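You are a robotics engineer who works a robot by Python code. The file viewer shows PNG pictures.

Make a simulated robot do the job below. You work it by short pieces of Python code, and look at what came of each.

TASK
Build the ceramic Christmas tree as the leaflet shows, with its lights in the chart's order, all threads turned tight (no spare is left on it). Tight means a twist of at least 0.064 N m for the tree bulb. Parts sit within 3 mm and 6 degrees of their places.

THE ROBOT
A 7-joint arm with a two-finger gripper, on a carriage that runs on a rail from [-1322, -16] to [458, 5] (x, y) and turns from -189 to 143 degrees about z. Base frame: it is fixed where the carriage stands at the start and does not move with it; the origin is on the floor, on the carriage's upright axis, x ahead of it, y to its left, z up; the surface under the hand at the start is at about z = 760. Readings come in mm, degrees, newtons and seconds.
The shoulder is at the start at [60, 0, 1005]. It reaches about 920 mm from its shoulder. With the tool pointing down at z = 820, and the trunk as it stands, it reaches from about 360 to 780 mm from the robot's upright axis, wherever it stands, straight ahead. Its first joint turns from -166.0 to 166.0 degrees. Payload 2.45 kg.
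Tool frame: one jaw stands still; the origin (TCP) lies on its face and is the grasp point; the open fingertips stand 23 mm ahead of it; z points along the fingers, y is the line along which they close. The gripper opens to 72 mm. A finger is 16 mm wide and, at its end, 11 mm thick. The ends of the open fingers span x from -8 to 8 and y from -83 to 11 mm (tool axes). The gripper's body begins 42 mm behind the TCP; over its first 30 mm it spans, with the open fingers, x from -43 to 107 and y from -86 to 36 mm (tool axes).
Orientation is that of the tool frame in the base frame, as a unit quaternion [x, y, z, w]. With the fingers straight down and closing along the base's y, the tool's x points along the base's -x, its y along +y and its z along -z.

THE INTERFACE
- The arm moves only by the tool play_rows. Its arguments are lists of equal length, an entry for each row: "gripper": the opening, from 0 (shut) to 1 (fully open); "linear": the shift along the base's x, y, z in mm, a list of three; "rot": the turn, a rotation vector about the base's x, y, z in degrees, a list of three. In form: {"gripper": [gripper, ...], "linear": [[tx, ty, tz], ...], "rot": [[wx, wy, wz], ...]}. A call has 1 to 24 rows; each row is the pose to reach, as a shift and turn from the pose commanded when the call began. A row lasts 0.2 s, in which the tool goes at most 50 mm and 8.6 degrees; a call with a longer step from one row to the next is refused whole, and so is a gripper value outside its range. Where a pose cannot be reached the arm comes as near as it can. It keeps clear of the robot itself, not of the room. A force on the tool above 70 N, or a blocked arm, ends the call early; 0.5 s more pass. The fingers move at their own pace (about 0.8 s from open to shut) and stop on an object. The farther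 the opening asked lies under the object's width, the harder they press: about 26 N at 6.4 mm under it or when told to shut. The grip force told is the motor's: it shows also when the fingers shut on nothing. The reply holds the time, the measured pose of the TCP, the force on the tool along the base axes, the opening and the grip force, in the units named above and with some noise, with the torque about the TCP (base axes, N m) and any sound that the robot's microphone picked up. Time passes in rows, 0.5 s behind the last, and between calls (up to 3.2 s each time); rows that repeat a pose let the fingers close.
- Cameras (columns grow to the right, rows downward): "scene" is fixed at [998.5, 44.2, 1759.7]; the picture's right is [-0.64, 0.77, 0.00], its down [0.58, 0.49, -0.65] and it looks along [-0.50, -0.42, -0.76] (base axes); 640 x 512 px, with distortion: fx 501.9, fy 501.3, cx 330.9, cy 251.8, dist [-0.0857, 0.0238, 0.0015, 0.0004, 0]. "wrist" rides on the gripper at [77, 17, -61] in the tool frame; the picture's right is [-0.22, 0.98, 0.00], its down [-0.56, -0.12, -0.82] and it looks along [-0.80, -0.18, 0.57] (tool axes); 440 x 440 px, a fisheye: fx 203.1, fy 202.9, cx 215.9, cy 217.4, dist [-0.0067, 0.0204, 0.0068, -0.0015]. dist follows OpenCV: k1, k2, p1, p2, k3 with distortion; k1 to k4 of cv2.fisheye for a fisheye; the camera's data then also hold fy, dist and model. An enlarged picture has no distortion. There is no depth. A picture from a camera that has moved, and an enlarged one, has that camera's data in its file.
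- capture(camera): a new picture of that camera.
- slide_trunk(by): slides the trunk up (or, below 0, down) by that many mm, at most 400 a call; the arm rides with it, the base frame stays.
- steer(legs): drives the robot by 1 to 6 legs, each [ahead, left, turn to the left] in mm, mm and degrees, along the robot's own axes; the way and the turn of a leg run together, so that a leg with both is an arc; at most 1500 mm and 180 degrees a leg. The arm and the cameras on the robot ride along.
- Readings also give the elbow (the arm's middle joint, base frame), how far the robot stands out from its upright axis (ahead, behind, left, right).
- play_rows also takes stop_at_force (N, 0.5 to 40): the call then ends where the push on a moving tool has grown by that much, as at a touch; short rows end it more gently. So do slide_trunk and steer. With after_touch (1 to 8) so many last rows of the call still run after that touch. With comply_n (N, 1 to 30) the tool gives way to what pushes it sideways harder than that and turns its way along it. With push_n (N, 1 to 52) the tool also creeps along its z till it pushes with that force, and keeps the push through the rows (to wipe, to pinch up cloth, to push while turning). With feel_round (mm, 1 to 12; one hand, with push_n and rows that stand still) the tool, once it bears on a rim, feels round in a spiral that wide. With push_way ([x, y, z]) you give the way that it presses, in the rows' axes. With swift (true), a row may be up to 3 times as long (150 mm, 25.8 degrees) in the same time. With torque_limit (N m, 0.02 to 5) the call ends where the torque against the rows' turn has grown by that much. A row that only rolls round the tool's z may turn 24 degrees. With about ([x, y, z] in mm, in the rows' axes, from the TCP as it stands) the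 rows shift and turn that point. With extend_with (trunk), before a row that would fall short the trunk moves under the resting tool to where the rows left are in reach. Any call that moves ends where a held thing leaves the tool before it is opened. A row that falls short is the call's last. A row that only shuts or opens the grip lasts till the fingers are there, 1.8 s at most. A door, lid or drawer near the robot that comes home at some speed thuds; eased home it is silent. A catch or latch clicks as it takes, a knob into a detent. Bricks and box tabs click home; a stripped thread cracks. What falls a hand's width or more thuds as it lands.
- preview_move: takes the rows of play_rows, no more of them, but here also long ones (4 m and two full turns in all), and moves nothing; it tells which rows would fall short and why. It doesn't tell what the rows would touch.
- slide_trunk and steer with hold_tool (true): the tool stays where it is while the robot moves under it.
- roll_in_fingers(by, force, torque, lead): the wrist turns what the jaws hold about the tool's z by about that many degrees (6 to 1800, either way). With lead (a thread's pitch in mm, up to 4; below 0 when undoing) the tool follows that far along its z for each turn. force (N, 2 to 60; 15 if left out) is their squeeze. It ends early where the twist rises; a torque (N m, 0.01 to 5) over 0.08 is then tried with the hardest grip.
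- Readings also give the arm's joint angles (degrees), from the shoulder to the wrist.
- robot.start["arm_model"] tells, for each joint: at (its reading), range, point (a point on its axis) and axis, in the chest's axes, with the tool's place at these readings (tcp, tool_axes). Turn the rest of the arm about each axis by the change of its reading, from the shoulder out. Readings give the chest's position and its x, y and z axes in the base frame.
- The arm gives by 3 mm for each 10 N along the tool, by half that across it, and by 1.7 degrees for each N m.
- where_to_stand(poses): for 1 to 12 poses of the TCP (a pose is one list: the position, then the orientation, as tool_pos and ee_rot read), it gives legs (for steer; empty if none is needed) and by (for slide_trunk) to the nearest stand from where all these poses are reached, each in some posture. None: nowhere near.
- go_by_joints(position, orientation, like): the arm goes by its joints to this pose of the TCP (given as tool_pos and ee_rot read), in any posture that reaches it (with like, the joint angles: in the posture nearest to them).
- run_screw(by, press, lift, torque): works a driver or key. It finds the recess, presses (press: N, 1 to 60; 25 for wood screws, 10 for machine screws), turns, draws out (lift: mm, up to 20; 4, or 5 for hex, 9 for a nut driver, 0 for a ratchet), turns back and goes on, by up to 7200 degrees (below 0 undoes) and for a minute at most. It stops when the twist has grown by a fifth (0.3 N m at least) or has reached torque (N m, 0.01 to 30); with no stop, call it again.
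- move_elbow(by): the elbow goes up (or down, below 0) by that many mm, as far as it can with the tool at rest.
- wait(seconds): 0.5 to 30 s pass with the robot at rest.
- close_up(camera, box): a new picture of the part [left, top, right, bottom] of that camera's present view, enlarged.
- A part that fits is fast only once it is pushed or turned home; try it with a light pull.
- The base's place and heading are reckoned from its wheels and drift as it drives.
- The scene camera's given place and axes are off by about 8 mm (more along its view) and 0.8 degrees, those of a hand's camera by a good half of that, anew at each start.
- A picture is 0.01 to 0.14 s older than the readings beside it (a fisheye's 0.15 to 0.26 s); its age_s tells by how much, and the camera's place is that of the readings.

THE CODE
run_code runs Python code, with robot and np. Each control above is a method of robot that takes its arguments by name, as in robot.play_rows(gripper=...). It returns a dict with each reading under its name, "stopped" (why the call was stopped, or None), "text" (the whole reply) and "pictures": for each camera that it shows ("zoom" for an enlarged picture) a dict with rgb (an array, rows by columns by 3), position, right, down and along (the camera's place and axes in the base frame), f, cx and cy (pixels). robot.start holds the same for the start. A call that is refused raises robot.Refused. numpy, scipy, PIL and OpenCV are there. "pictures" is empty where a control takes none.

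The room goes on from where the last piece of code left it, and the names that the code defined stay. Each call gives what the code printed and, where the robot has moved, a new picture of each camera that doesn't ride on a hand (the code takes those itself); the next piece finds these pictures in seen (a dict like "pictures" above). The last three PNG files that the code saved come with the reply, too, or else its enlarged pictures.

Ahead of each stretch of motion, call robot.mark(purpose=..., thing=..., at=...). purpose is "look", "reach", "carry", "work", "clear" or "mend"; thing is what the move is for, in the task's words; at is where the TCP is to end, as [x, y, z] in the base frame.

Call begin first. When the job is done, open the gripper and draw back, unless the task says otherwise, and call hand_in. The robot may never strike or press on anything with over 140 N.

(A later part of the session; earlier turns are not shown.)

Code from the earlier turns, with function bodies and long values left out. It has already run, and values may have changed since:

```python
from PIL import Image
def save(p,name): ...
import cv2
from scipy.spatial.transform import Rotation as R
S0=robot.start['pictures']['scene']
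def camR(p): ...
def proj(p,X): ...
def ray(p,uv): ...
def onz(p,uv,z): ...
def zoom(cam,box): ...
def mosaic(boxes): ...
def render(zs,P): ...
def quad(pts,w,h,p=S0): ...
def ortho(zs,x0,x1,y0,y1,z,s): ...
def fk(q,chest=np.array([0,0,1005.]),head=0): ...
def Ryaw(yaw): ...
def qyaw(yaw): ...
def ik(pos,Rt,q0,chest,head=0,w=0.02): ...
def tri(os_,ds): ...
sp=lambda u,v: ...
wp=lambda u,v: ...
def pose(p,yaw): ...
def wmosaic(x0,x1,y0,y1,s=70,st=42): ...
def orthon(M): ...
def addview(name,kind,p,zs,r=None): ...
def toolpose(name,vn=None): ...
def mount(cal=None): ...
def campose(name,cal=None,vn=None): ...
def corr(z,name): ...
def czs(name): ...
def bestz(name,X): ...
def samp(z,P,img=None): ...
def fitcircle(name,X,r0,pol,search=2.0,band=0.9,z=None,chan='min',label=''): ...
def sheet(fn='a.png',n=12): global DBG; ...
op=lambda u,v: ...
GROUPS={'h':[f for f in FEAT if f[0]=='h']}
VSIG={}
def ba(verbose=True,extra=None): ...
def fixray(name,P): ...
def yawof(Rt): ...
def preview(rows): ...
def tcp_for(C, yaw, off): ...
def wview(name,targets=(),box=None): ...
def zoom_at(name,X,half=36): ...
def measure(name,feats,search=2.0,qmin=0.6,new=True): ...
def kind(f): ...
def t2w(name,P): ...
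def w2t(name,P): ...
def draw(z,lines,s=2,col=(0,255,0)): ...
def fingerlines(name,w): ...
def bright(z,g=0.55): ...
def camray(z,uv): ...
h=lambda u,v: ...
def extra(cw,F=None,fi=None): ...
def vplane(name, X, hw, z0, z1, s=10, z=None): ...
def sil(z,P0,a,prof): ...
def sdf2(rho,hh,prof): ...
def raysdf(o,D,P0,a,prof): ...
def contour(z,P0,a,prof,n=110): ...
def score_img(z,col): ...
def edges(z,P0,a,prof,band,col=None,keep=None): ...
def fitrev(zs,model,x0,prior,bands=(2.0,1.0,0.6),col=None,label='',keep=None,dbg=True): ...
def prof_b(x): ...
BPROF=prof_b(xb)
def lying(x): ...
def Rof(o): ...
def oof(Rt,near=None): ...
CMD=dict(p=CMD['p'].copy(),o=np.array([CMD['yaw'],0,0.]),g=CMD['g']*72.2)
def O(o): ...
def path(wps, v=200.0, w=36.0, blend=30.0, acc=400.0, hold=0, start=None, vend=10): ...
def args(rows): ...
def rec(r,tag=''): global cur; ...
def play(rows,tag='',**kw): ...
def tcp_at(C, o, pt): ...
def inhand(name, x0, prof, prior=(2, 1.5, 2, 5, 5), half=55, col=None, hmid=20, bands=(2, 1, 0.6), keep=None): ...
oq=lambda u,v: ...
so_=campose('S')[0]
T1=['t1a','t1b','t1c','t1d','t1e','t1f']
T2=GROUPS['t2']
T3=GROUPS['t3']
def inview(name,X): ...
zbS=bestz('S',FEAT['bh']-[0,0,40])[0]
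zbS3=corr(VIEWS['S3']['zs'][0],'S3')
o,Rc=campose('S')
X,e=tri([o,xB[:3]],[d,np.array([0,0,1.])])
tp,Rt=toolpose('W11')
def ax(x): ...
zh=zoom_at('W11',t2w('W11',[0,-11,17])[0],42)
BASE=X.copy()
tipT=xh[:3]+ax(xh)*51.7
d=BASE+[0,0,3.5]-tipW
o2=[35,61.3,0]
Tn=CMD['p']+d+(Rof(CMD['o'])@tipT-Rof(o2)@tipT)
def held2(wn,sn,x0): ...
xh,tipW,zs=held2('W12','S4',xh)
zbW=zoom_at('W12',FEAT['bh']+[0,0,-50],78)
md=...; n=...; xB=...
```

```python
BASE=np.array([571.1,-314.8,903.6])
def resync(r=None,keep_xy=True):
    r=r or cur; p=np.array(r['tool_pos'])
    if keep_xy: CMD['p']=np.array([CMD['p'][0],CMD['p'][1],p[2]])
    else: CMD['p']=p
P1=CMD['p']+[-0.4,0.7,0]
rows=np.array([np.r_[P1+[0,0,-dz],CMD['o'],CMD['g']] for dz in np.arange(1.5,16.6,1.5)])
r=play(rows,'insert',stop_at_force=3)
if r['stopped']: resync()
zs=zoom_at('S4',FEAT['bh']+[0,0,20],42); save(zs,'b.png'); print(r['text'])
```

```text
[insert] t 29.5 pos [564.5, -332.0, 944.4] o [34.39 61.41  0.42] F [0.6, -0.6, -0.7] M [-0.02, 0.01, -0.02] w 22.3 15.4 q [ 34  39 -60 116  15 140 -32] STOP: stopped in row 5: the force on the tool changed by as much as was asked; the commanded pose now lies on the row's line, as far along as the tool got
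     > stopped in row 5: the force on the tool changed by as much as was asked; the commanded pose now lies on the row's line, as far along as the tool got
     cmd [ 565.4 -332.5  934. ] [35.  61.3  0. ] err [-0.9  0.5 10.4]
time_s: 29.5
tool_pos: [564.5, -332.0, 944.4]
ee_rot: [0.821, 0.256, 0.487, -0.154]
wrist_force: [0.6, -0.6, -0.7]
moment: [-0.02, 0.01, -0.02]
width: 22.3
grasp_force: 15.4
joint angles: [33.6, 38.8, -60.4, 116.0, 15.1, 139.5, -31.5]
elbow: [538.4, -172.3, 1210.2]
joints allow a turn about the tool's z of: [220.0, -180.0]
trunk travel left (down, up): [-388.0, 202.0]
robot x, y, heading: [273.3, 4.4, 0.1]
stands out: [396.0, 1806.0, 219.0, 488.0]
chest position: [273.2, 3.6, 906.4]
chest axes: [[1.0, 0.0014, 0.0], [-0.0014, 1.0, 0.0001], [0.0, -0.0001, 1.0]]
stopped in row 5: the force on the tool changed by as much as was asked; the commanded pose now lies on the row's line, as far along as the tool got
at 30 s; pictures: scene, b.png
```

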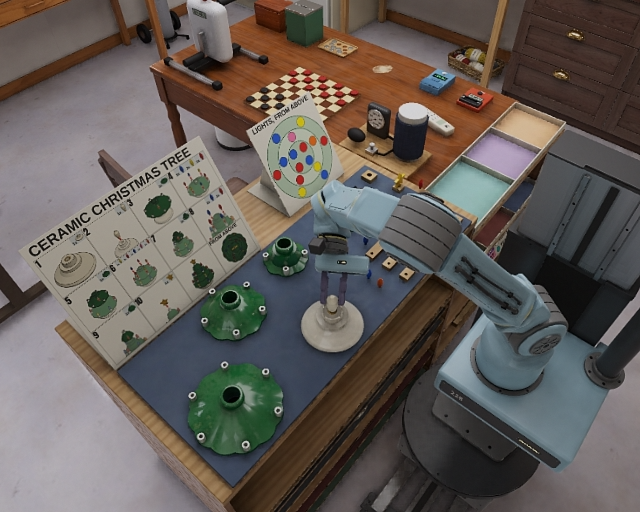

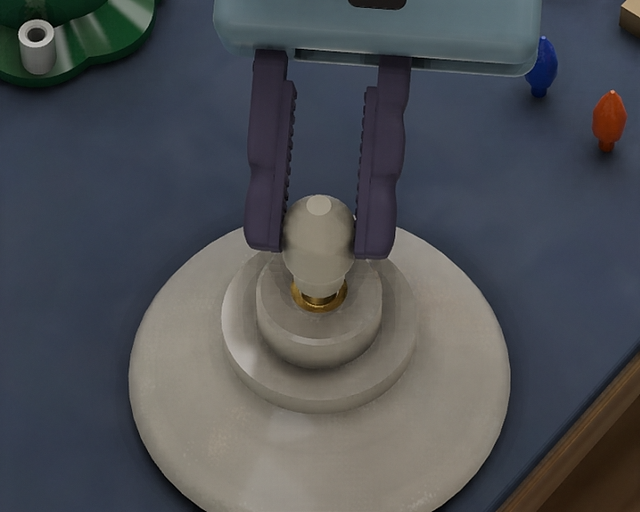

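```python
CMD['p'][2]=943.9
tipT=xh[:3]+ax(xh)*51.7
piv=CMD['p']+Rof(CMD['o'])@tipT; print(piv)
def turnrows(yaws,dz):
    return np.array([np.r_[tcp_at(piv+[0,0,-z],[y,61.3,0],tipT),y,61.3,0,CMD['g']] for y,z in zip(yaws,dz)])
ys=np.arange(27,-150,-8.); preview(turnrows(ys,0*ys));
```

```text
[ 571.11302185 -315.10944698  900.44035457]
23 rows; would fall short: row 8, 9, 10, 11, 12, 13, 14, 15, 16, 17, 18, 19, 20, 21, 22, 23 (row 8: joint 4 at its end (1 is at the shoulder); short by 2.0 mm and 3.0 degrees; another posture of the arm reaches the last pose; with extend_with the robot looks for a place from which the rows are in reach)
at 30 s; pictures: scene
```

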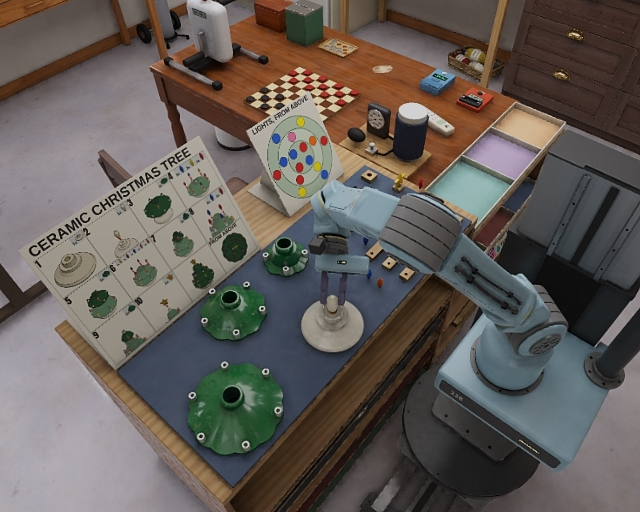

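```python
robot.mark(purpose='work',thing='tree bulb',at=CMD['p'].round(1).tolist())
ys=np.array([35,33,29,24,19,14,9,4,-1,-6,-10,-12,-12,-12.]); dz=0.7+(35-ys)/360*2.5
r=play(turnrows(ys,dz),'start thread')
p=wview('W13'); addview('S5','scene',S0,[])
measure('W13',['t1a','t1f','t1e','t2a','t2b','t2c','t3b','t3c'],search=3); DBG=[]
for v in VIEWS: VSIG[v]=np.array([.45,.45,.45,.07,.07,.07])
s=ba(extra=extra)
xh,tipW,zs=held2('W13','S5',xh)
zbW=zoom_at('W13',FEAT['bh']+[0,0,-50],82); zbS=zoom_at('S5',FEAT['bh']+[0,0,-35],42)
xB,md,n=fitrev([zbS,zbW],lambda x:(x[:3],np.array([0,0,1.]),[(0,x[3]),(x[4],x[3]),(x[4]+8,x[3]-6)]),xB,[5,5,1,1,1],label='base'); print(xB.round(2),md,n)
sheet(n=4); save(zs,'b.png')
```

```text
[start thread] t 32.4 pos [551.7, -323.7, 943.6] o [-12.04  61.27   0.06] F [-1.8, -0.1, -0.3] M [0.07, -0.02, 0.01] w 22.3 15.5 q [ 13  51 -93 141  46 141 -14] 
     > mean force: [-1.63, -0.18, -0.61]
     cmd [ 554.5 -322.8  942.9] [-12.   61.3   0. ] err [-2.8 -0.9  0.7]
W13 camtool [ 551.9 -322.1  944.1] -12.09 read [ 551.7 -323.7  943.6] -12.04
t1a [-1.12 -0.12] 6.62 0.97 | t1f [-1.32 -0.2 ] 6.63 1.0 | t1e [-1.31 -0.23] 6.65 0.96 | t2a [-1.42 -0.23] 6.62 1.0 | t2b [-1.42 -0.25] 6.63 1.0 | t2c [-1.36 -0.22] 6.7 0.97 | t3b [-1.52 -0.24] 6.62 0.99 | t3c [-1.26  0.1 ] 6.63 0.74 | 
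scene [-1.29  6.66 -6.07  0.09 -0.5   0.53] [1.27 1.56 1.8  0.07 0.06 0.08]
wrist [-4.31 -2.96  3.12  0.11 -0.35  0.43] [0.39 0.21 0.51 0.06 0.05 0.07]
  S 31 rms 0.03 max 0.07 t3b [0. 0. 0. 0. 0. 0.]
  W1 20 rms 0.06 max 0.12 t2a [-0.07 -0.04  0.5  -0.03 -0.    0.03]
  W2 10 rms 0.06 max 0.12 t2a [ 0.24  0.   -0.49  0.   -0.01 -0.04]
  W11 13 rms 0.07 max 0.11 t1e [-1.5   0.17  0.33 -0.02  0.01 -0.01]
  W12 8 rms 0.07 max 0.15 t2b [-0.01 -0.3  -0.24  0.02  0.01 -0.02]
  W13 8 rms 0.09 max 0.23 t3c [ 0.86  0.15 -0.08 -0.01 -0.01  0.02]
[ 14.53 -11.32   8.75  61.46   0.5 ] 0.1087275812226593 159
tip world [ 569.08706164 -315.14059298  900.58929406] axis [-0.0050966  -0.00753832 -0.9999586 ]
[ 569.28 -314.94  853.22   66.51   -1.85] 0.009100310802179523 80
at 32 s; pictures: scene, a.png, b.png
```

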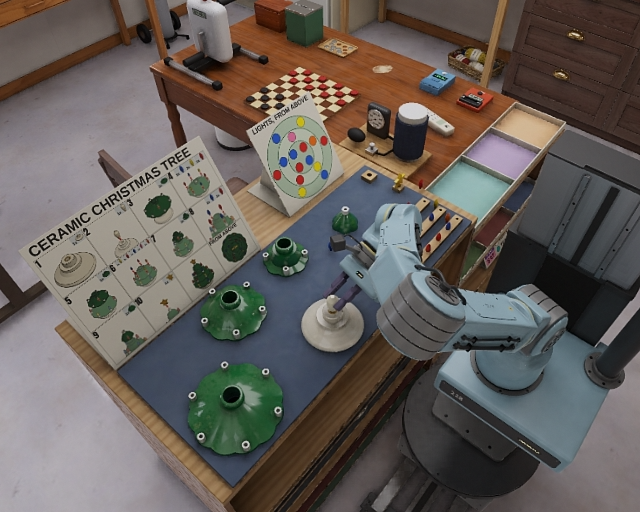

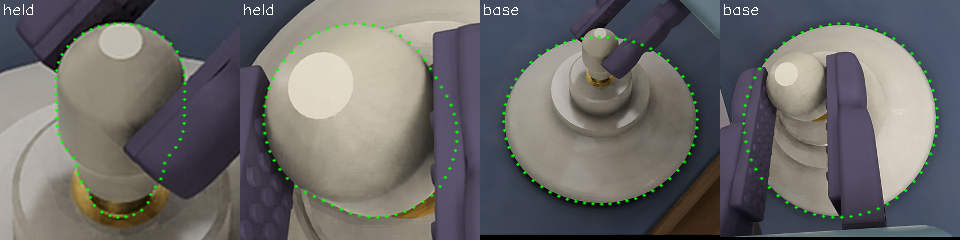

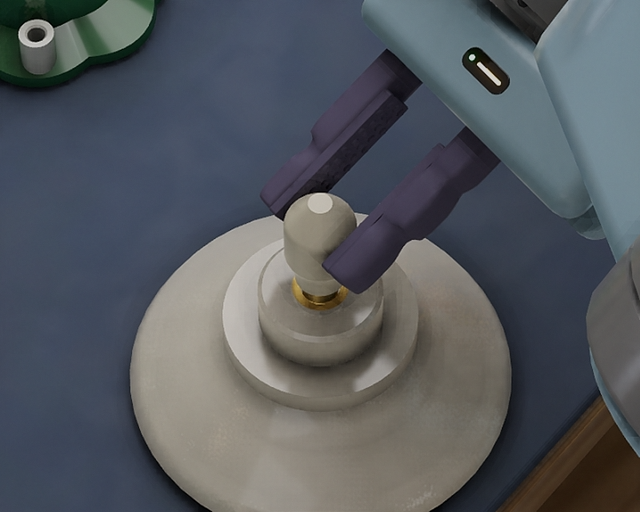

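```python
P1=CMD['p']+[-0.8,0,0]
rows=np.array([np.r_[P1+[0,0,-dz],CMD['o'],CMD['g']] for dz in np.arange(0.7,7.1,0.7)])
c0=CMD['p'].copy()
r=play(rows,'seat',stop_at_force=4)
zs=zoom_at('S5',FEAT['bh']+[0,0,20],42); save(zs,'b.png')
```

```text
[seat] t 33.4 pos [551.7, -323.7, 943.6] o [-11.79  61.43   0.06] F [0.5, 0.5, 0.6] M [0.03, -0.02, 0.0] w 22.3 15.5 q [ 13  50 -93 141  46 141 -14] STOP: stopped in row 3: the force on the tool changed by as much as was asked; the commanded pose now lies on the row's line, as far along as the tool got
     > stopped in row 3: the force on the tool changed by as much as was asked; the commanded pose now lies on the row's line, as far along as the tool got
     cmd [ 553.7 -322.8  935.9] [-12.   61.3   0. ] err [-2.  -0.9  7.7]
at 33 s; pictures: scene, b.png
```

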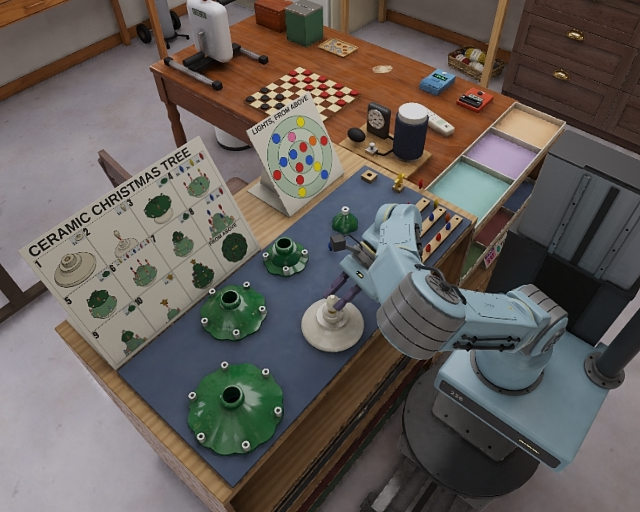

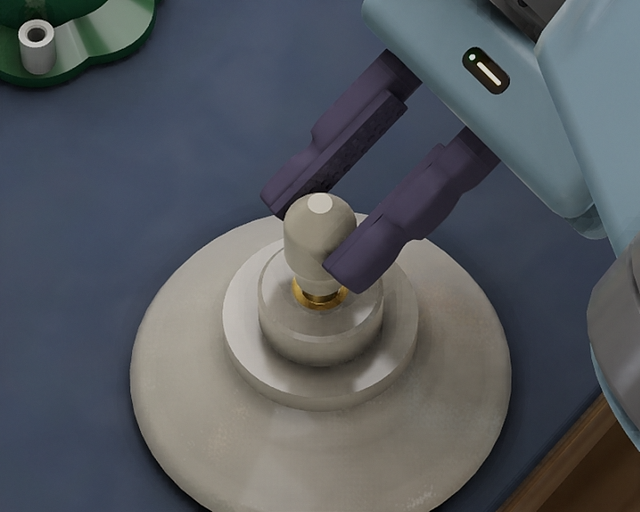

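```python
CMD['p']=np.array([553.4,-322.8,943.2])
robot.mark(purpose='reach',thing='tree bulb',at=[568,-327,943])
C=np.array([570.6,-314.9,933.5]); o0=CMD['o'].copy(); pt0=Rof(o0).T@(C-CMD['p']); print(pt0)
rows=[np.r_[CMD['p'],o0,39],np.r_[CMD['p']+Rof(o0)[:,1]*1.0,o0,39],np.r_[CMD['p']+Rof(o0)[:,1]*4,o0,39]]
pa=pt0+[0,-7.7,0]; pb=np.array([0,-19,9.5])
for t in np.linspace(0,1,14):
    s_=t*t*(3-2*t); o=np.array([-12,61.3*(1-s_),0]); rows.append(np.r_[tcp_at(C,o,pa+(pb-pa)*s_),o,39])
rows.append(rows[-1]); rows=np.array(rows)
preview(rows); r=play(rows,'upright')
p=wview('W14'); addview('S6','scene',S0,[])
zs=zoom_at('S6',FEAT['bh']+[0,0,20],42); Image.fromarray(np.hstack([zs['rgb'],cv2.resize(p['rgb'],(512,512))])).save('a.png')
```

```text
[ -1.21773927 -11.30344713  17.97468203]
18 rows; every row is in reach
[upright] t 37.7 pos [565.3, -332.6, 944.7] o [-12.17  -0.13   0.1 ] F [0.5, 0.0, 0.1] M [0.0, 0.0, 0.0] w 38.5 0.1 q [   4   75 -114  114   16  132   18] 
     cmd [ 566.6 -333.5  943. ] [-12.   0.   0.] err [-1.3  0.9  1.7]
W14 camtool [ 565.7 -332.7  943.1] -12.29 read [ 565.3 -332.6  944.7] -12.17
at 38 s; pictures: scene, a.png
```

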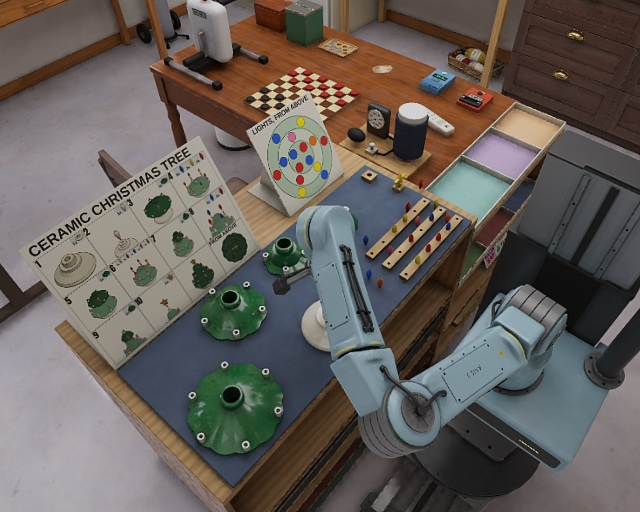

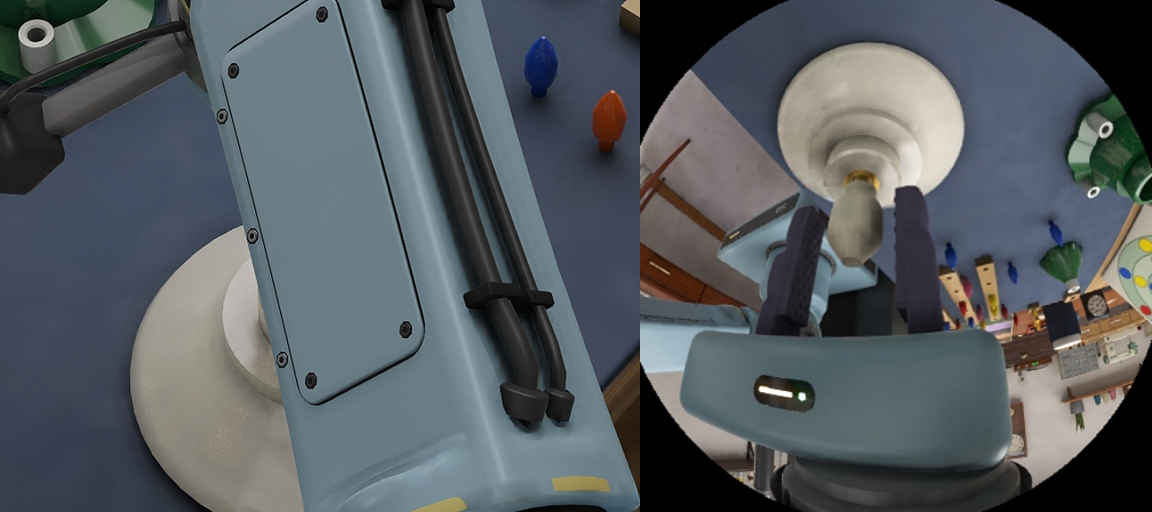

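```python
print(cur['text'])
measure('W14',['t3a','t3b','top'],search=3); DBG=[]
xh,ah=inhand('W14',[0,-18,-8.5,0,0],BPROF,prior=(2,2,2,3,3),half=60,hmid=25)
BPR=[(0,65.85),(1.0,65.85),(9,59.85)]
def fitbase(names,x0,zfix=0.3):
    zs=[]
    for n in names:
        d=np.linalg.norm(campose(n)[0]-x0); zs.append(zoom_at(n,np.array(x0),max(42,1.15*VIEWS[n]['pic']['f']*66/d)))
    x,md,k=fitrev(zs,lambda x:(x[:3],np.array([0,0,1.]),BPR),x0,[4,4,zfix],bands=(3,1.5,.7),label='base'); print('base',x.round(2),md,k); return x
xb_=fitbase(['W14'],[570.8,-314.9,851.3],2)
print('base in tool',w2t('W14',xb_), 'bulb top world',t2w('W14',xh[:3]))
sheet(n=3)
```

```text
time_s: 37.7
tool_pos: [565.3, -332.6, 944.7]
ee_rot: [0.994, -0.106, -0.001, -0.001]
wrist_force: [0.5, 0.0, 0.1]
moment: [0.0, 0.0, 0.0]
width: 38.5
grasp_force: 0.1
joint angles: [4.5, 74.6, -114.4, 114.3, 16.5, 132.3, 18.3]
elbow: [717.4, -60.0, 1026.9]
joints allow a turn about the tool's z of: [180.0, -280.0]
trunk travel left (down, up): [-389.0, 201.0]
robot x, y, heading: [273.3, 4.4, 0.1]
stands out: [523.0, 1806.0, 218.0, 394.0]
chest position: [273.2, 3.6, 905.6]
chest axes: [[1.0, 0.0015, -0.0001], [-0.0015, 1.0, 0.0], [0.0001, 0.0, 1.0]]
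t3a [0.69 0.42] 6.6 1.0 | t3b [0.98 0.72] 6.66 0.94 | top [-0.71 -0.51] 8.61 0.88 | 
in hand: top [  0.47 -18.38  -8.19] tilts [ 0.73 -0.6 ] tip [ -0.18 -18.92  43.22] 0.08 97
base [ 569.62 -314.47  850.98] 0.032840146290385536 76
base in tool [  0.36852659 -18.49401225  92.94622046] bulb top world [[ 569.87854258 -314.83072654  952.11822711]]
at 38 s; pictures: a.png
```

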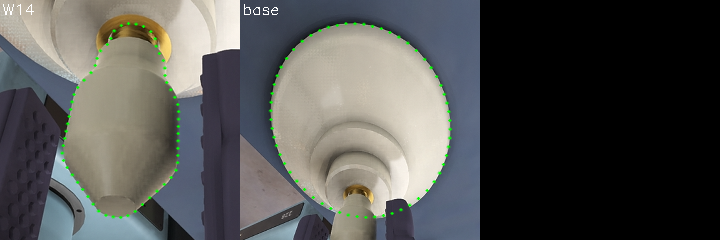

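```python
Rt=Rof(CMD['o']); T1=CMD['p']+Rt@np.array([0.3,-7.4,0])
rows=np.vstack([path([(T1,None,30,25)]),np.r_[T1,CMD['o'],18.5],np.r_[T1,CMD['o'],18.5]])
r=play(rows,'grip')
robot.mark(purpose='work',thing='tree bulb',at=[float(T1[0]),float(T1[1]),936.])
r=rec(robot.roll_in_fingers(by=1440,force=15,torque=0.08,lead=2.5),'screw'); print(r['text'])
p=wview('W15'); Image.fromarray(cv2.resize(p['rgb'],(880,880))).save('a.png')
```

```text
[grip] t 39.3 pos [567.4, -325.3, 943.7] o [-12.17  -0.11  -0.01] F [0.8, -0.5, -0.9] M [0.03, -0.01, -0.03] w 22.5 15.3 q [   3   75 -115  115   16  132   18] 
     > mean force: [0.46, -0.74, 0.27]
     cmd [ 568.5 -326.3  943. ] [-12.   0.   0.] err [-1.1  1.   0.7]
[screw] t 69.8 pos [572.3, -319.5, 965.6] o [8.95 0.   0.  ] F [-3.9, -0.5, 0.5] M [-0.03, 0.06, -0.02] w 71.9 0.1 q [ -7  45 -95 114  19  92  40] STOP: the force on the tool changed by as much as was asked; the commanded pose is now the measured one
     > stopped: the force on the tool changed by as much as was asked; the commanded pose is now the measured one
     > fingers rolled: 160.0
     > strokes: 2
time_s: 69.8
tool_pos: [572.3, -319.5, 965.6]
ee_rot: [0.997, 0.078, 0.0, 0.0]
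wrist_force: [-3.9, -0.5, 0.5]
moment: [-0.03, 0.06, -0.02]
width: 71.9
grasp_force: 0.1
joint angles: [-6.7, 45.4, -95.3, 113.5, 19.0, 92.5, 39.7]
elbow: [622.1, 0.1, 1189.3]
trunk travel left (down, up): [-388.0, 202.0]
robot x, y, heading: [273.3, 4.4, 0.1]
stands out: [429.0, 1806.0, 218.0, 388.0]
chest position: [273.2, 2.5, 904.9]
chest axes: [[1.0, 0.0014, 0.0002], [-0.0014, 1.0, 0.0], [-0.0002, 0.0, 1.0]]
stopped: the force on the tool changed by as much as was asked; the commanded pose is now the measured one
fingers rolled: 160.0
strokes: 2
W15 camtool [ 572.2 -318.1  964.4] 8.9 read [ 572.3 -319.5  965.6] 8.95
at 70 s; pictures: scene, a.png
```

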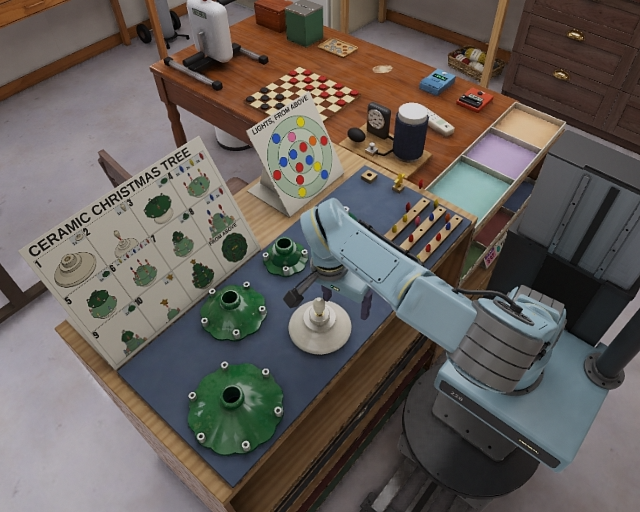

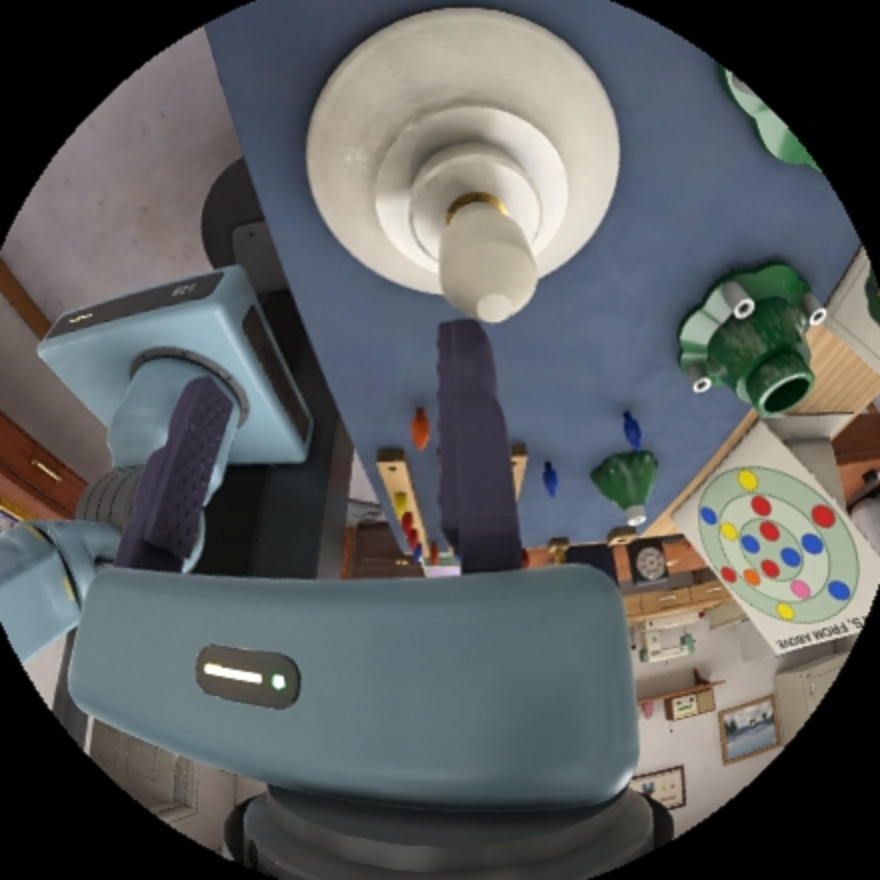

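```python
addview('S7','scene',S0,[])
measure('W15',['t3a','t3b','t3c','top','t3n'],search=3); DBG=[]
s=ba(extra=extra)
X0=onz(corr(S0,'S'),[[320,328]],851)[0]; print(X0)
xb_=fitbase(['W15','S7'],X0,1)
zs=zoom_at('S7',xb_+[0,0,60],42); zw=zoom_at('W15',xb_+[0,0,75],55)
def upr(x):
    a=np.array([x[3],x[4],-57.3]); return x[:3],a/np.linalg.norm(a),BPROF
xu,md,n=fitrev([zs,zw],upr,[xb_[0],xb_[1],951,0,0],[2,2,3,3,3],label='bulb'); print(xu.round(2),md,n)
print('bulb top in tool',w2t('W15',xu[:3]))
sheet(n=4); save(zs,'b.png')
```

```text
t3a [-0.18 -0.2 ] 6.65 1.0 | t3b [ 0.12 -0.09] 6.64 0.99 | t3c [0.36 0.27] 6.74 0.78 | top [-0.59 -0.38] 8.59 0.9 | t3n [ 0.07 -0.18] 15.93 1.0 | 
scene [-0.83  6.9  -5.66  0.11 -0.5   0.54] [1.18 1.37 1.74 0.07 0.05 0.07]
wrist [-4.43 -2.88  3.16  0.13 -0.3   0.44] [0.3  0.2  0.39 0.05 0.04 0.06]
  S 31 rms 0.03 max 0.07 h12 [0. 0. 0. 0. 0. 0.]
  W1 20 rms 0.05 max 0.11 t2a [-0.06  0.02  0.65 -0.01 -0.02  0.05]
  W2 10 rms 0.06 max 0.13 t2a [ 0.26  0.07 -0.43 -0.01 -0.03 -0.03]
  W11 13 rms 0.07 max 0.11 t1e [-1.39  0.21  0.31 -0.03  0.02  0.01]
  W12 8 rms 0.06 max 0.15 t2b [ 0.09 -0.26 -0.28  0.01  0.01 -0.01]
  W13 8 rms 0.1 max 0.25 t3c [ 0.97  0.25 -0.17 -0.01  0.01  0.03]
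  W14 3 rms 0.15 max 0.2 t3b [-0.22 -0.21  0.09 -0.03 -0.06 -0.05]
  W15 5 rms 0.12 max 0.24 t3c [ 0.12  0.07 -0.09  0.    0.    0.01]
[ 593.74118943 -328.44685038  851.        ]
base [ 591.02 -331.04  851.87] 0.08517280603102223 185
[ 590.83 -331.43  950.54    0.2     0.21] 0.08450018536058806 184
bulb top in tool [16.27361177 15.43753549 14.36100359]
at 70 s; pictures: a.png, b.png
```

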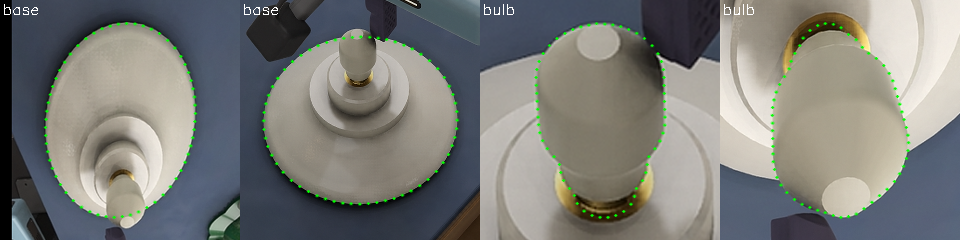

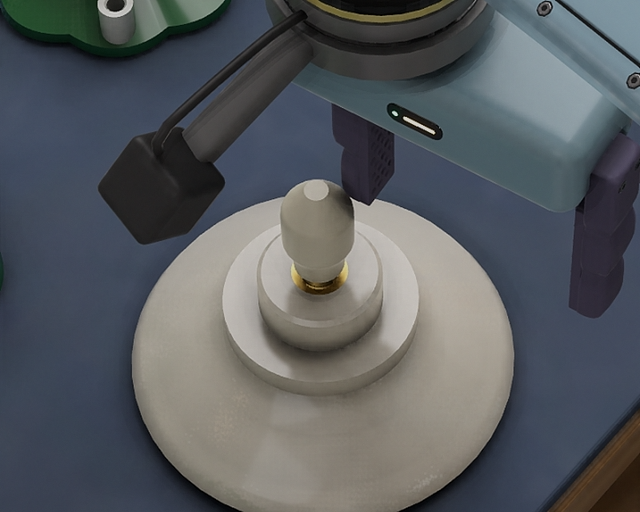

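```python
BASE=np.array([590.9,-331.2,903.6])
tp,Rt=toolpose('W15'); CMD=dict(p=tp.copy(),o=np.array([8.93,0,0.]),g=72.2)
Y0=140.
Tg=tcp_at([BASE[0],BASE[1],0],Y0,[0,-19,0]); Tg[2]=941
robot.mark(purpose='mend',thing='tree bulb',at=Tg.round(1).tolist())
rows=path([(tp+[-2.5,2.5,14],9,None,60),(np.r_[tp[:2]+[3,-3],992],25,39,120),(np.r_[Tg[:2],990],Y0-12,None),(np.r_[Tg[:2],978],Y0,None,60)],w=40,blend=[6,10,6],hold=1)
print(len(rows))
def strokerows(C,ya,yb,z0,lead,g,yoff,step=18,ease=True):
    n=max(2,int(np.ceil(abs(yb-ya)/step))+(2 if ease else 0))
    wgt=np.ones(n); 
    if ease and n>4: wgt[0]=wgt[-1]=0.3; wgt[1]=wgt[-2]=0.7
    ys=ya+(yb-ya)*np.cumsum(wgt)/wgt.sum()
    return np.array([np.r_[tcp_at([C[0],C[1],z0-lead*(ya-y)/360],y,[0,-yoff,0]),y,0,0,g] for y in ys])
preview(np.vstack([rows[::2],strokerows(BASE,Y0,-60,941,2.5,18,11.3,step=20)]))
r=play(rows,'over bulb')
p=wview('W16'); measure('W16',['t2a','t2b','t2c','t1f','t1e','t1a','t3b','t3c'],search=3); DBG=[]
xh,ah=inhand('W16',[0,-19,27.5,0,0],BPROF,prior=(2,2,2,1,1),half=50,hmid=20)
xb_=fitbase(['W16'],[591,-331,851.5],1); print('base in tool',w2t('W16',xb_)); sheet(n=3)
```

```text
25
25 rows; every row is in reach
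[over bulb] t 74.8 pos [604.3, -315.8, 977.0] o [140.01   0.08  -0.22] F [0.1, 0.2, -0.4] M [0.0, 0.01, 0.03] w 38.9 0.1 q [  5  19 -56 109  -2  72 -48] 
     cmd [ 603.1 -316.6  978. ] [140.   0.   0.] err [ 1.2  0.8 -1. ]
[over bulb] t 75.1 pos [604.2, -315.9, 977.3] o [140.01   0.08  -0.22] F [0.6, 0.2, 0.2] M [0.04, 0.01, 0.01] w 38.9 0.0 q [  5  19 -56 109  -2  72 -48] 
     > mean force: [0.18, -0.17, 0.36]
     cmd [ 603.1 -316.6  978. ] [140.   0.   0.] err [ 1.1  0.7 -0.7]
W16 camtool [ 603.7 -316.1  978.8] 139.95 read [ 604.2 -315.9  977.3] 140.01
t2a [-0.25 -1.24] 6.62 1.0 | t2b X | t2c X | t1f [ 0.11 -0.88] 6.62 0.97 | t1e [ 0.13 -1.21] 6.64 0.96 | t1a [ 0.18 -0.75] 6.63 0.99 | t3b [-0.91 -1.27] 6.65 0.99 | t3c [-1.07 -1.74] 6.65 0.96 | 
in hand: top [ -0.91 -21.11  27.53] tilts [-2.59  0.8 ] tip [  1.41 -20.39  78.88] 0.1 74
base [ 590.39 -331.65  851.64] 0.04053954427710238 83
base in tool [  0.16597555 -21.08752135 126.36942235]
at 75 s; pictures: scene, a.png
```

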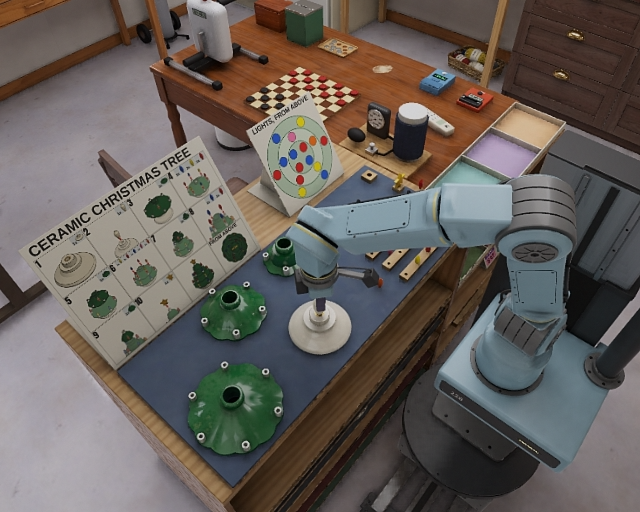

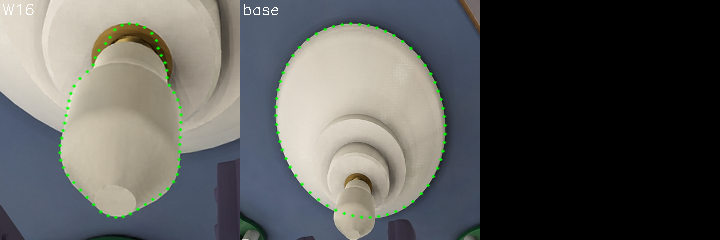

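```python
Rt=Rof(CMD['o']); T1=CMD['p']+Rt@np.array([0,-1.7,0]); T1[2]=941
r=play(path([(T1,None,None,45)],hold=1),'down')
p=wview('W17'); DBG=[]
xh,ah=inhand('W17',[0,-19,-9.3,0,0],BPROF,prior=(2,2,2,.5,.5),half=60,hmid=25)
xb_=fitbase(['W17'],[590.6,-331.4,851.6],1); bt=w2t('W17',xb_); print('base in tool',bt); sheet(n=3)
```

```text
[down] t 76.6 pos [602.3, -318.0, 941.1] o [140.01   0.15  -0.07] F [-0.1, 0.3, -0.2] M [0.0, -0.01, -0.03] w 38.9 0.1 q [  8  22 -54 113   3  66 -50] 
     cmd [ 602.  -317.9  941. ] [140.   0.   0.] err [ 0.3 -0.1  0.1]
W17 camtool [ 602.5 -317.   940.4] 139.97 read [ 602.3 -318.   941.1] 140.01
in hand: top [ -0.4  -18.64  -9.15] tilts [-1.93  0.63] tip [  1.33 -18.07  42.23] 0.08 96
base [ 590.   -331.08  850.95] 0.041197461624271625 77
base in tool [  0.61277975 -18.51361505  89.79747505]
at 77 s; pictures: scene, a.png
```

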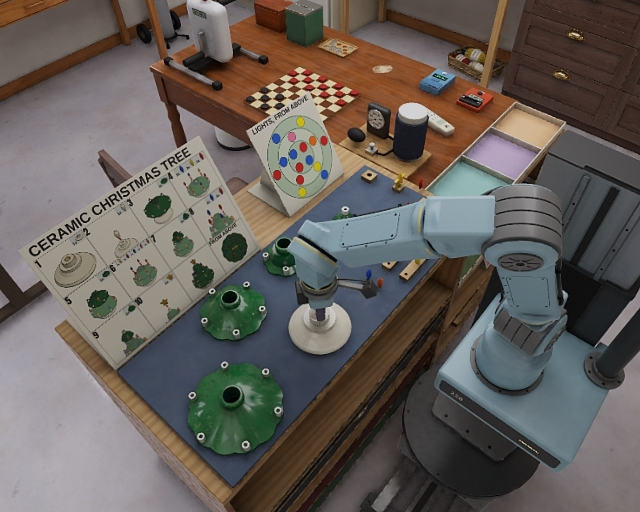

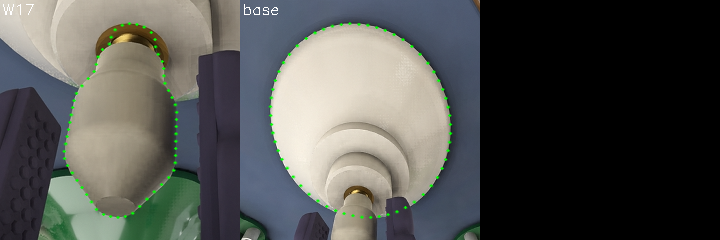

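```python
BP2=BPROF[:5]
def roll(dyaw,lead,g,yoff,step=12,tag='roll',hold=2,**kw):
    # pure turn about the bulb's axis; dyaw<0 is clockwise from above
    n=max(1,int(np.ceil(abs(dyaw)/step))+2); w=np.ones(n)
    if n>4: w[0]=w[-1]=0.3; w[1]=w[-2]=0.7
    ys=list(dyaw*np.cumsum(w)/w.sum()); ys+=ys[-1:]*hold
    ab=Rof(CMD['o'])@np.array([0,-yoff,0]); C=CMD['p']+ab
    r=robot.play_rows(gripper=[g/72.2]*len(ys),linear=[[0,0,float(lead*y/360)] for y in ys],rot=[[0,0,float(y)] for y in ys],about=[float(a) for a in ab],**kw)
    d=dyaw
    if r['stopped']: d=oof(R.from_quat(r['ee_rot']).as_matrix(),CMD['o'][0]+dyaw/2)[0]-CMD['o'][0]
    CMD['o']=CMD['o']+[d,0,0]; CMD['p']=tcp_at(C+[0,0,lead*d/360],CMD['o'],[0,-yoff,0]); CMD['g']=g
    rec(r,tag); print('     cmd',CMD['p'].round(1),CMD['o'].round(1),'err',(np.array(r['tool_pos'])-CMD['p']).round(1),'axis torque',axtorque(r,yoff).round(3)); return r
def axtorque(r,yoff=11.3):
    Rt=R.from_quat(r['ee_rot']).as_matrix(); d=Rt@np.array([0,yoff,0])/1000
    return (np.array(r['moment'])+np.cross(d,np.array(r['wrist_force'])))[2]
T1=CMD['p']+Rt@np.array([0.2,-7.3,0])
r=play(np.vstack([path([(T1,None,30,25)]),np.r_[T1,CMD['o'],19],np.r_[T1,CMD['o'],19]]),'grip')
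robot.mark(purpose='work',thing='tree bulb',at=tcp_at([590.5,-331.2,939.5],-40,[0,-11.3,0]).round(1).tolist())
r=roll(-180,3.0,19,11.3,step=12,torque_limit=0.09)
p=wview('W18'); DBG=[]
xh,ah=inhand('W18',[0,-11.3,-9.3,0,0],BP2,prior=(2,2,2,.5,.5),half=60,hmid=25)
xb_=fitbase(['W18'],[590.6,-331.4,851.6],1); print('base in tool',w2t('W18',xb_),'top above base',(w2t('W18',xb_)-xh[:3])[2]); sheet(n=3)
```

```text
[grip] t 77.9 pos [597.8, -324.2, 941.1] o [140.01   0.15  -0.07] F [-0.6, -0.3, 0.0] M [-0.01, -0.01, 0.0] w 22.3 15.5 q [  9  22 -54 112   3  66 -50] 
     > mean force: [-0.93, -0.86, 0.29]
     cmd [ 597.2 -323.4  941. ] [140.   0.   0.] err [ 0.6 -0.8  0.1]
Traceback (most recent call last):
  File "code46", line 19, in <module>
    r=roll(-180,3.0,19,11.3,step=12,torque_limit=0.09)
  File "code46", line 8, in roll
    r=robot.play_rows(gripper=[g/72.2]*len(ys),linear=[[0,0,float(lead*y/360)] for y in ys],rot=[[0,0,float(y)] for y in ys],about=[float(a) for a in ab],**kw)
Refused: row 3 steps farther than a row can; nothing moved
at 78 s; pictures: scene
```

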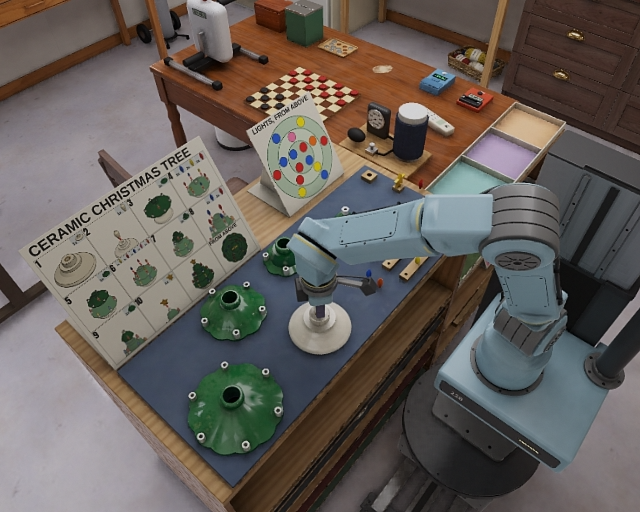

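```python
r=roll(-170,3.0,19,11.3,step=8.5,torque_limit=0.09)
def bulbstate(name,yoff=11.3):
    global DBG
    p=wview(name); DBG=[]
    xh,ah=inhand(name,[0,-yoff,BT[0],0,0],BP2,prior=(2,2,2,.5,.5),half=60,hmid=25)
    xb=fitbase([name],np.r_[(CMD['p']+Rof(CMD['o'])@np.array([0,-yoff,0]))[:2],851.5],1.5); bt=w2t(name,xb); print('base in tool',bt.round(2),'top above base',(bt-xh[:3])[2].round(2)); sheet(n=3)
    BT[0]=xh[2]; return xh,xb
BT=[-9.3]
xh,xb_=bulbstate('W18')
```

```text
[roll] t 83.2 pos [585.5, -341.3, 939.1] o [-30.02   0.11   0.03] F [-0.4, -1.1, 0.6] M [-0.01, 0.01, 0.02] w 22.3 14.9 q [ -1  58 -99 112  25 104  66] 
     > mean force: [-0.87, -0.09, -0.13]
     cmd [ 584.3 -341.9  939.6] [-30.   0.   0.] err [ 1.2  0.6 -0.5] axis torque 0.022
W18 camtool [ 585.7 -341.5  939.1] -30.06 read [ 585.5 -341.3  939.1] -30.02
in hand: top [ -0.25 -11.32  -9.78] tilts [-0.82  0.05] tip [  0.34 -11.28  31.35] 0.04 74
base [ 591.73 -331.73  850.69] 0.0379010012390637 77
base in tool [  0.39 -11.54  88.42] top above base 98.2
at 83 s; pictures: scene, a.png
```

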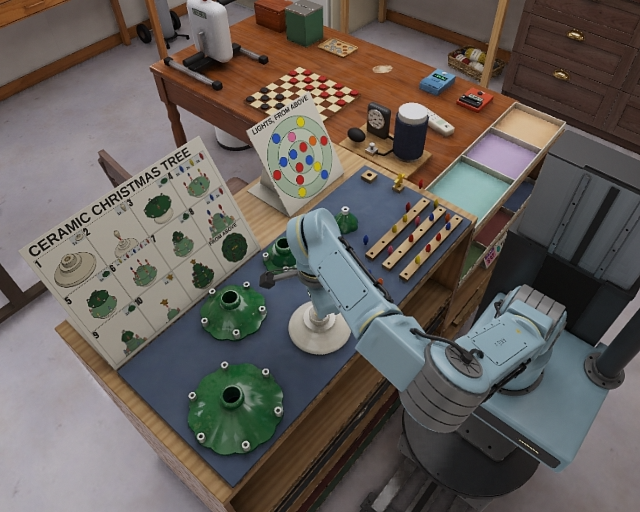

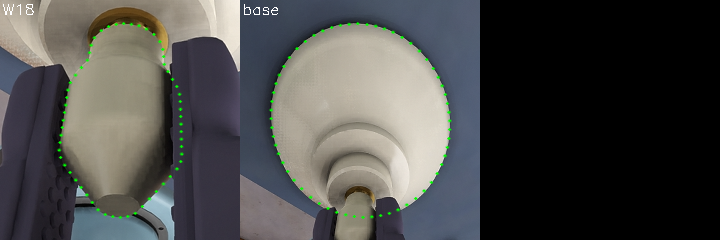

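```python
def back(C,yb,z,g=36,yo=17.5):
    ya=CMD['o'][0]; n=int(np.ceil(abs(yb-ya)/8.4))+2; w=np.ones(n); w[0]=w[-1]=0.3; w[1]=w[-2]=0.7
    ys=ya+(yb-ya)*np.cumsum(w)/w.sum(); offs=np.full(n,yo); offs[0]=13.5; offs[1]=16; offs[-1]=15.5
    z0=CMD['p'][2]
    rows=[np.r_[CMD['p'],CMD['o'],g]]+[np.r_[tcp_at([C[0],C[1],z0+(z-z0)*(i+1)/n],y,[0,-o,0]),y,0,0,g] for i,(y,o) in enumerate(zip(ys,offs))]
    play(rows,'back')
    T=lambda o:tcp_at([C[0],C[1],z],yb,[0,-o,0])
    return play([np.r_[T(13),yb,0,0,28],np.r_[T(11.6),yb,0,0,28],np.r_[T(11.3),yb,0,0,19],np.r_[T(11.3),yb,0,0,19],np.r_[T(11.3),yb,0,0,19]],'regrip')
C=np.array([591.0,-331.5])
back(C,140,939.5)
r=roll(-170,2.8,19,11.3,step=8.5,torque_limit=0.09)
xh,xb_=bulbstate('W19')
```

```text
[back] t 88.6 pos [602.7, -319.8, 938.4] o [140.12   0.     0.  ] F [0.2, -0.6, 0.5] M [0.01, -0.01, 0.01] w 36.5 0.2 q [  8  22 -54 113   4  66 -50] 
     cmd [ 601.  -319.6  939.5] [140.   0.   0.] err [ 1.7 -0.2 -1.1]
[regrip] t 89.9 pos [600.0, -324.0, 939.3] o [140.01  -0.08   0.22] F [-0.6, -3.9, 0.4] M [0.05, -0.01, 0.02] w 22.4 15.3 q [  8  22 -54 112   4  66 -50] 
     > mean force: [-0.04, -4.26, -0.4]
     cmd [ 598.3 -322.8  939.5] [140.   0.   0.] err [ 1.7 -1.2 -0.2]
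[roll] t 94.8 pos [586.4, -340.9, 938.5] o [-30.02   0.19   0.17] F [1.1, 3.7, 0.9] M [0.0, 0.0, -0.01] w 22.4 15.2 q [ -1  59 -99 112  25 104  65] 
     > mean force: [1.35, 3.11, 0.04]
     cmd [ 585.4 -341.3  938.2] [-30.   0.   0.] err [1.  0.4 0.3] axis torque -0.02
W19 camtool [ 587.  -340.8  938.4] -29.92 read [ 586.4 -340.9  938.5] -30.02
in hand: top [  1.44 -11.42 -10.1 ] tilts [-0.64  0.26] tip [  1.9  -11.23  31.04] 0.05 81
base [ 594.14 -331.9   851.42] 0.040989159780380646 77
base in tool [  1.85 -11.18  87.07] top above base 97.17
at 95 s; pictures: scene, a.png
```

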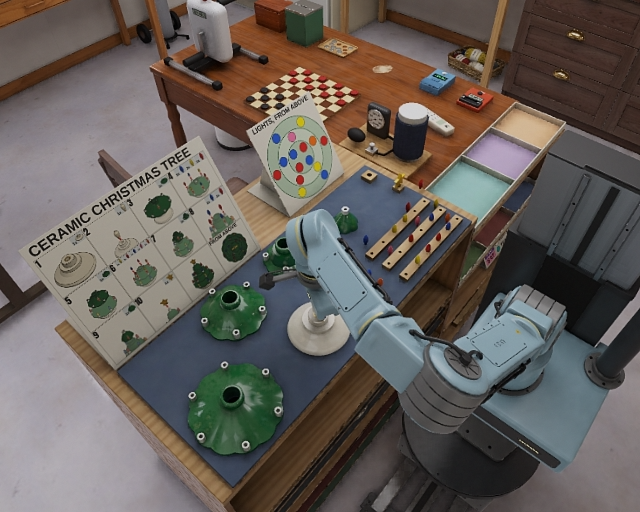

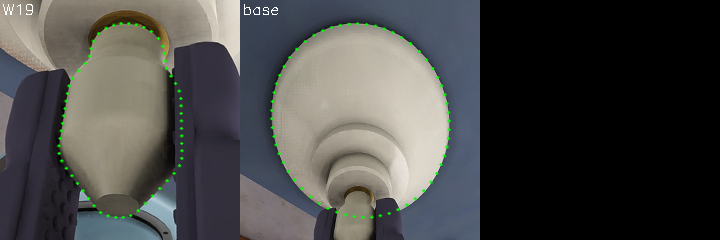

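```python
def stroke(Ctrue,name,lead=2.0,tl=0.09,dy=-170,step=8.5):
    ya=CMD['o'][0]; yb=140; n=int(np.ceil(abs(yb-ya)/8.4))+2; w=np.ones(n); w[0]=w[-1]=0.3; w[1]=w[-2]=0.7
    ys=ya+(yb-ya)*np.cumsum(w)/w.sum(); offs=np.full(n,17.5); offs[0]=13.5; offs[1]=16; offs[-1]=17
    C0=CMD['p']+Rof(CMD['o'])@np.array([0,-11.3,0]); C1=np.r_[np.array(Ctrue[:2])-[1.6,-0.5],C0[2]]
    rows=[np.r_[CMD['p'],CMD['o'],36]]+[np.r_[tcp_at(C0+(C1-C0)*min(1,(i+1)/6),y,[0,-o,0]),y,0,0,36] for i,(y,o) in enumerate(zip(ys,offs))]
    play(rows,'back')
    xh,xb=bulbstate(name+'a',17.); bt=(w2t(name+'a',xb)+xh[:3])/2
    Rt=Rof(CMD['o']); d=Rt@np.array([bt[0],bt[1]+11.3,0]); P=CMD['p'].copy(); o=CMD['o'].copy()
    play([np.r_[P+d*0.5,o,28],np.r_[P+d,o,28],np.r_[P+d,o,19],np.r_[P+d,o,19],np.r_[P+d,o,19]],'regrip')
    r=roll(dy,lead,19,11.3,step=step,torque_limit=tl)
    xh,xb=bulbstate(name+'b'); return r,xb
r,xb_=stroke(xb_,'W20')
```

```text
[back] t 100.2 pos [604.3, -317.7, 938.5] o [140.23   0.08  -0.22] F [-0.5, 0.4, 0.1] M [-0.01, 0.04, -0.02] w 35.6 0.1 q [  8  22 -54 113   4  66 -50] 
     cmd [ 603.5 -318.4  938.2] [140.   0.   0.] err [0.8 0.7 0.3]
W20a camtool [ 604.5 -317.1  939.5] 140.0 read [ 604.3 -317.7  938.5] 140.23
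in hand: top [ -0.96 -16.16 -10.92] tilts [-0.41 -0.06] tip [ -0.67 -16.2   30.22] 0.06 103
base [ 594.39 -330.36  852.54] 0.04695808933182874 76
base in tool [ -0.8  -16.57  86.42] top above base 97.34
[regrip] t 101.8 pos [602.0, -323.6, 937.5] o [140.23   0.04  -0.11] F [-1.5, -0.4, -0.4] M [0.02, -0.01, -0.03] w 22.2 15.1 q [  9  22 -54 112   4  66 -50] 
     > mean force: [-0.49, -1.03, 0.08]
     cmd [ 600.9 -322.8  938.2] [140.   0.   0.] err [ 1.1 -0.8 -0.7]
[roll] t 106.7 pos [589.0, -341.5, 937.3] o [-30.13   0.25  -0.05] F [-0.6, 0.4, 0.0] M [-0.01, 0.0, 0.01] w 22.2 15.0 q [ -1  58 -98 111  25 103  67] 
     > mean force: [1.3, 0.55, -0.29]
     cmd [ 588.  -341.3  937.2] [-30.   0.   0.] err [ 1.  -0.2  0.1] axis torque 0.002
W20b camtool [ 589.1 -340.5  936.9] -30.25 read [ 589.  -341.5  937.3] -30.13
in hand: top [ -0.08 -11.22 -10.54] tilts [-0.26  0.02] tip [  0.11 -11.2   30.59] 0.04 80
base [ 594.95 -331.26  851.42] 0.03468950617191892 76
base in tool [ -0.08 -11.36  85.69] top above base 96.24
at 107 s; pictures: scene, a.png
```

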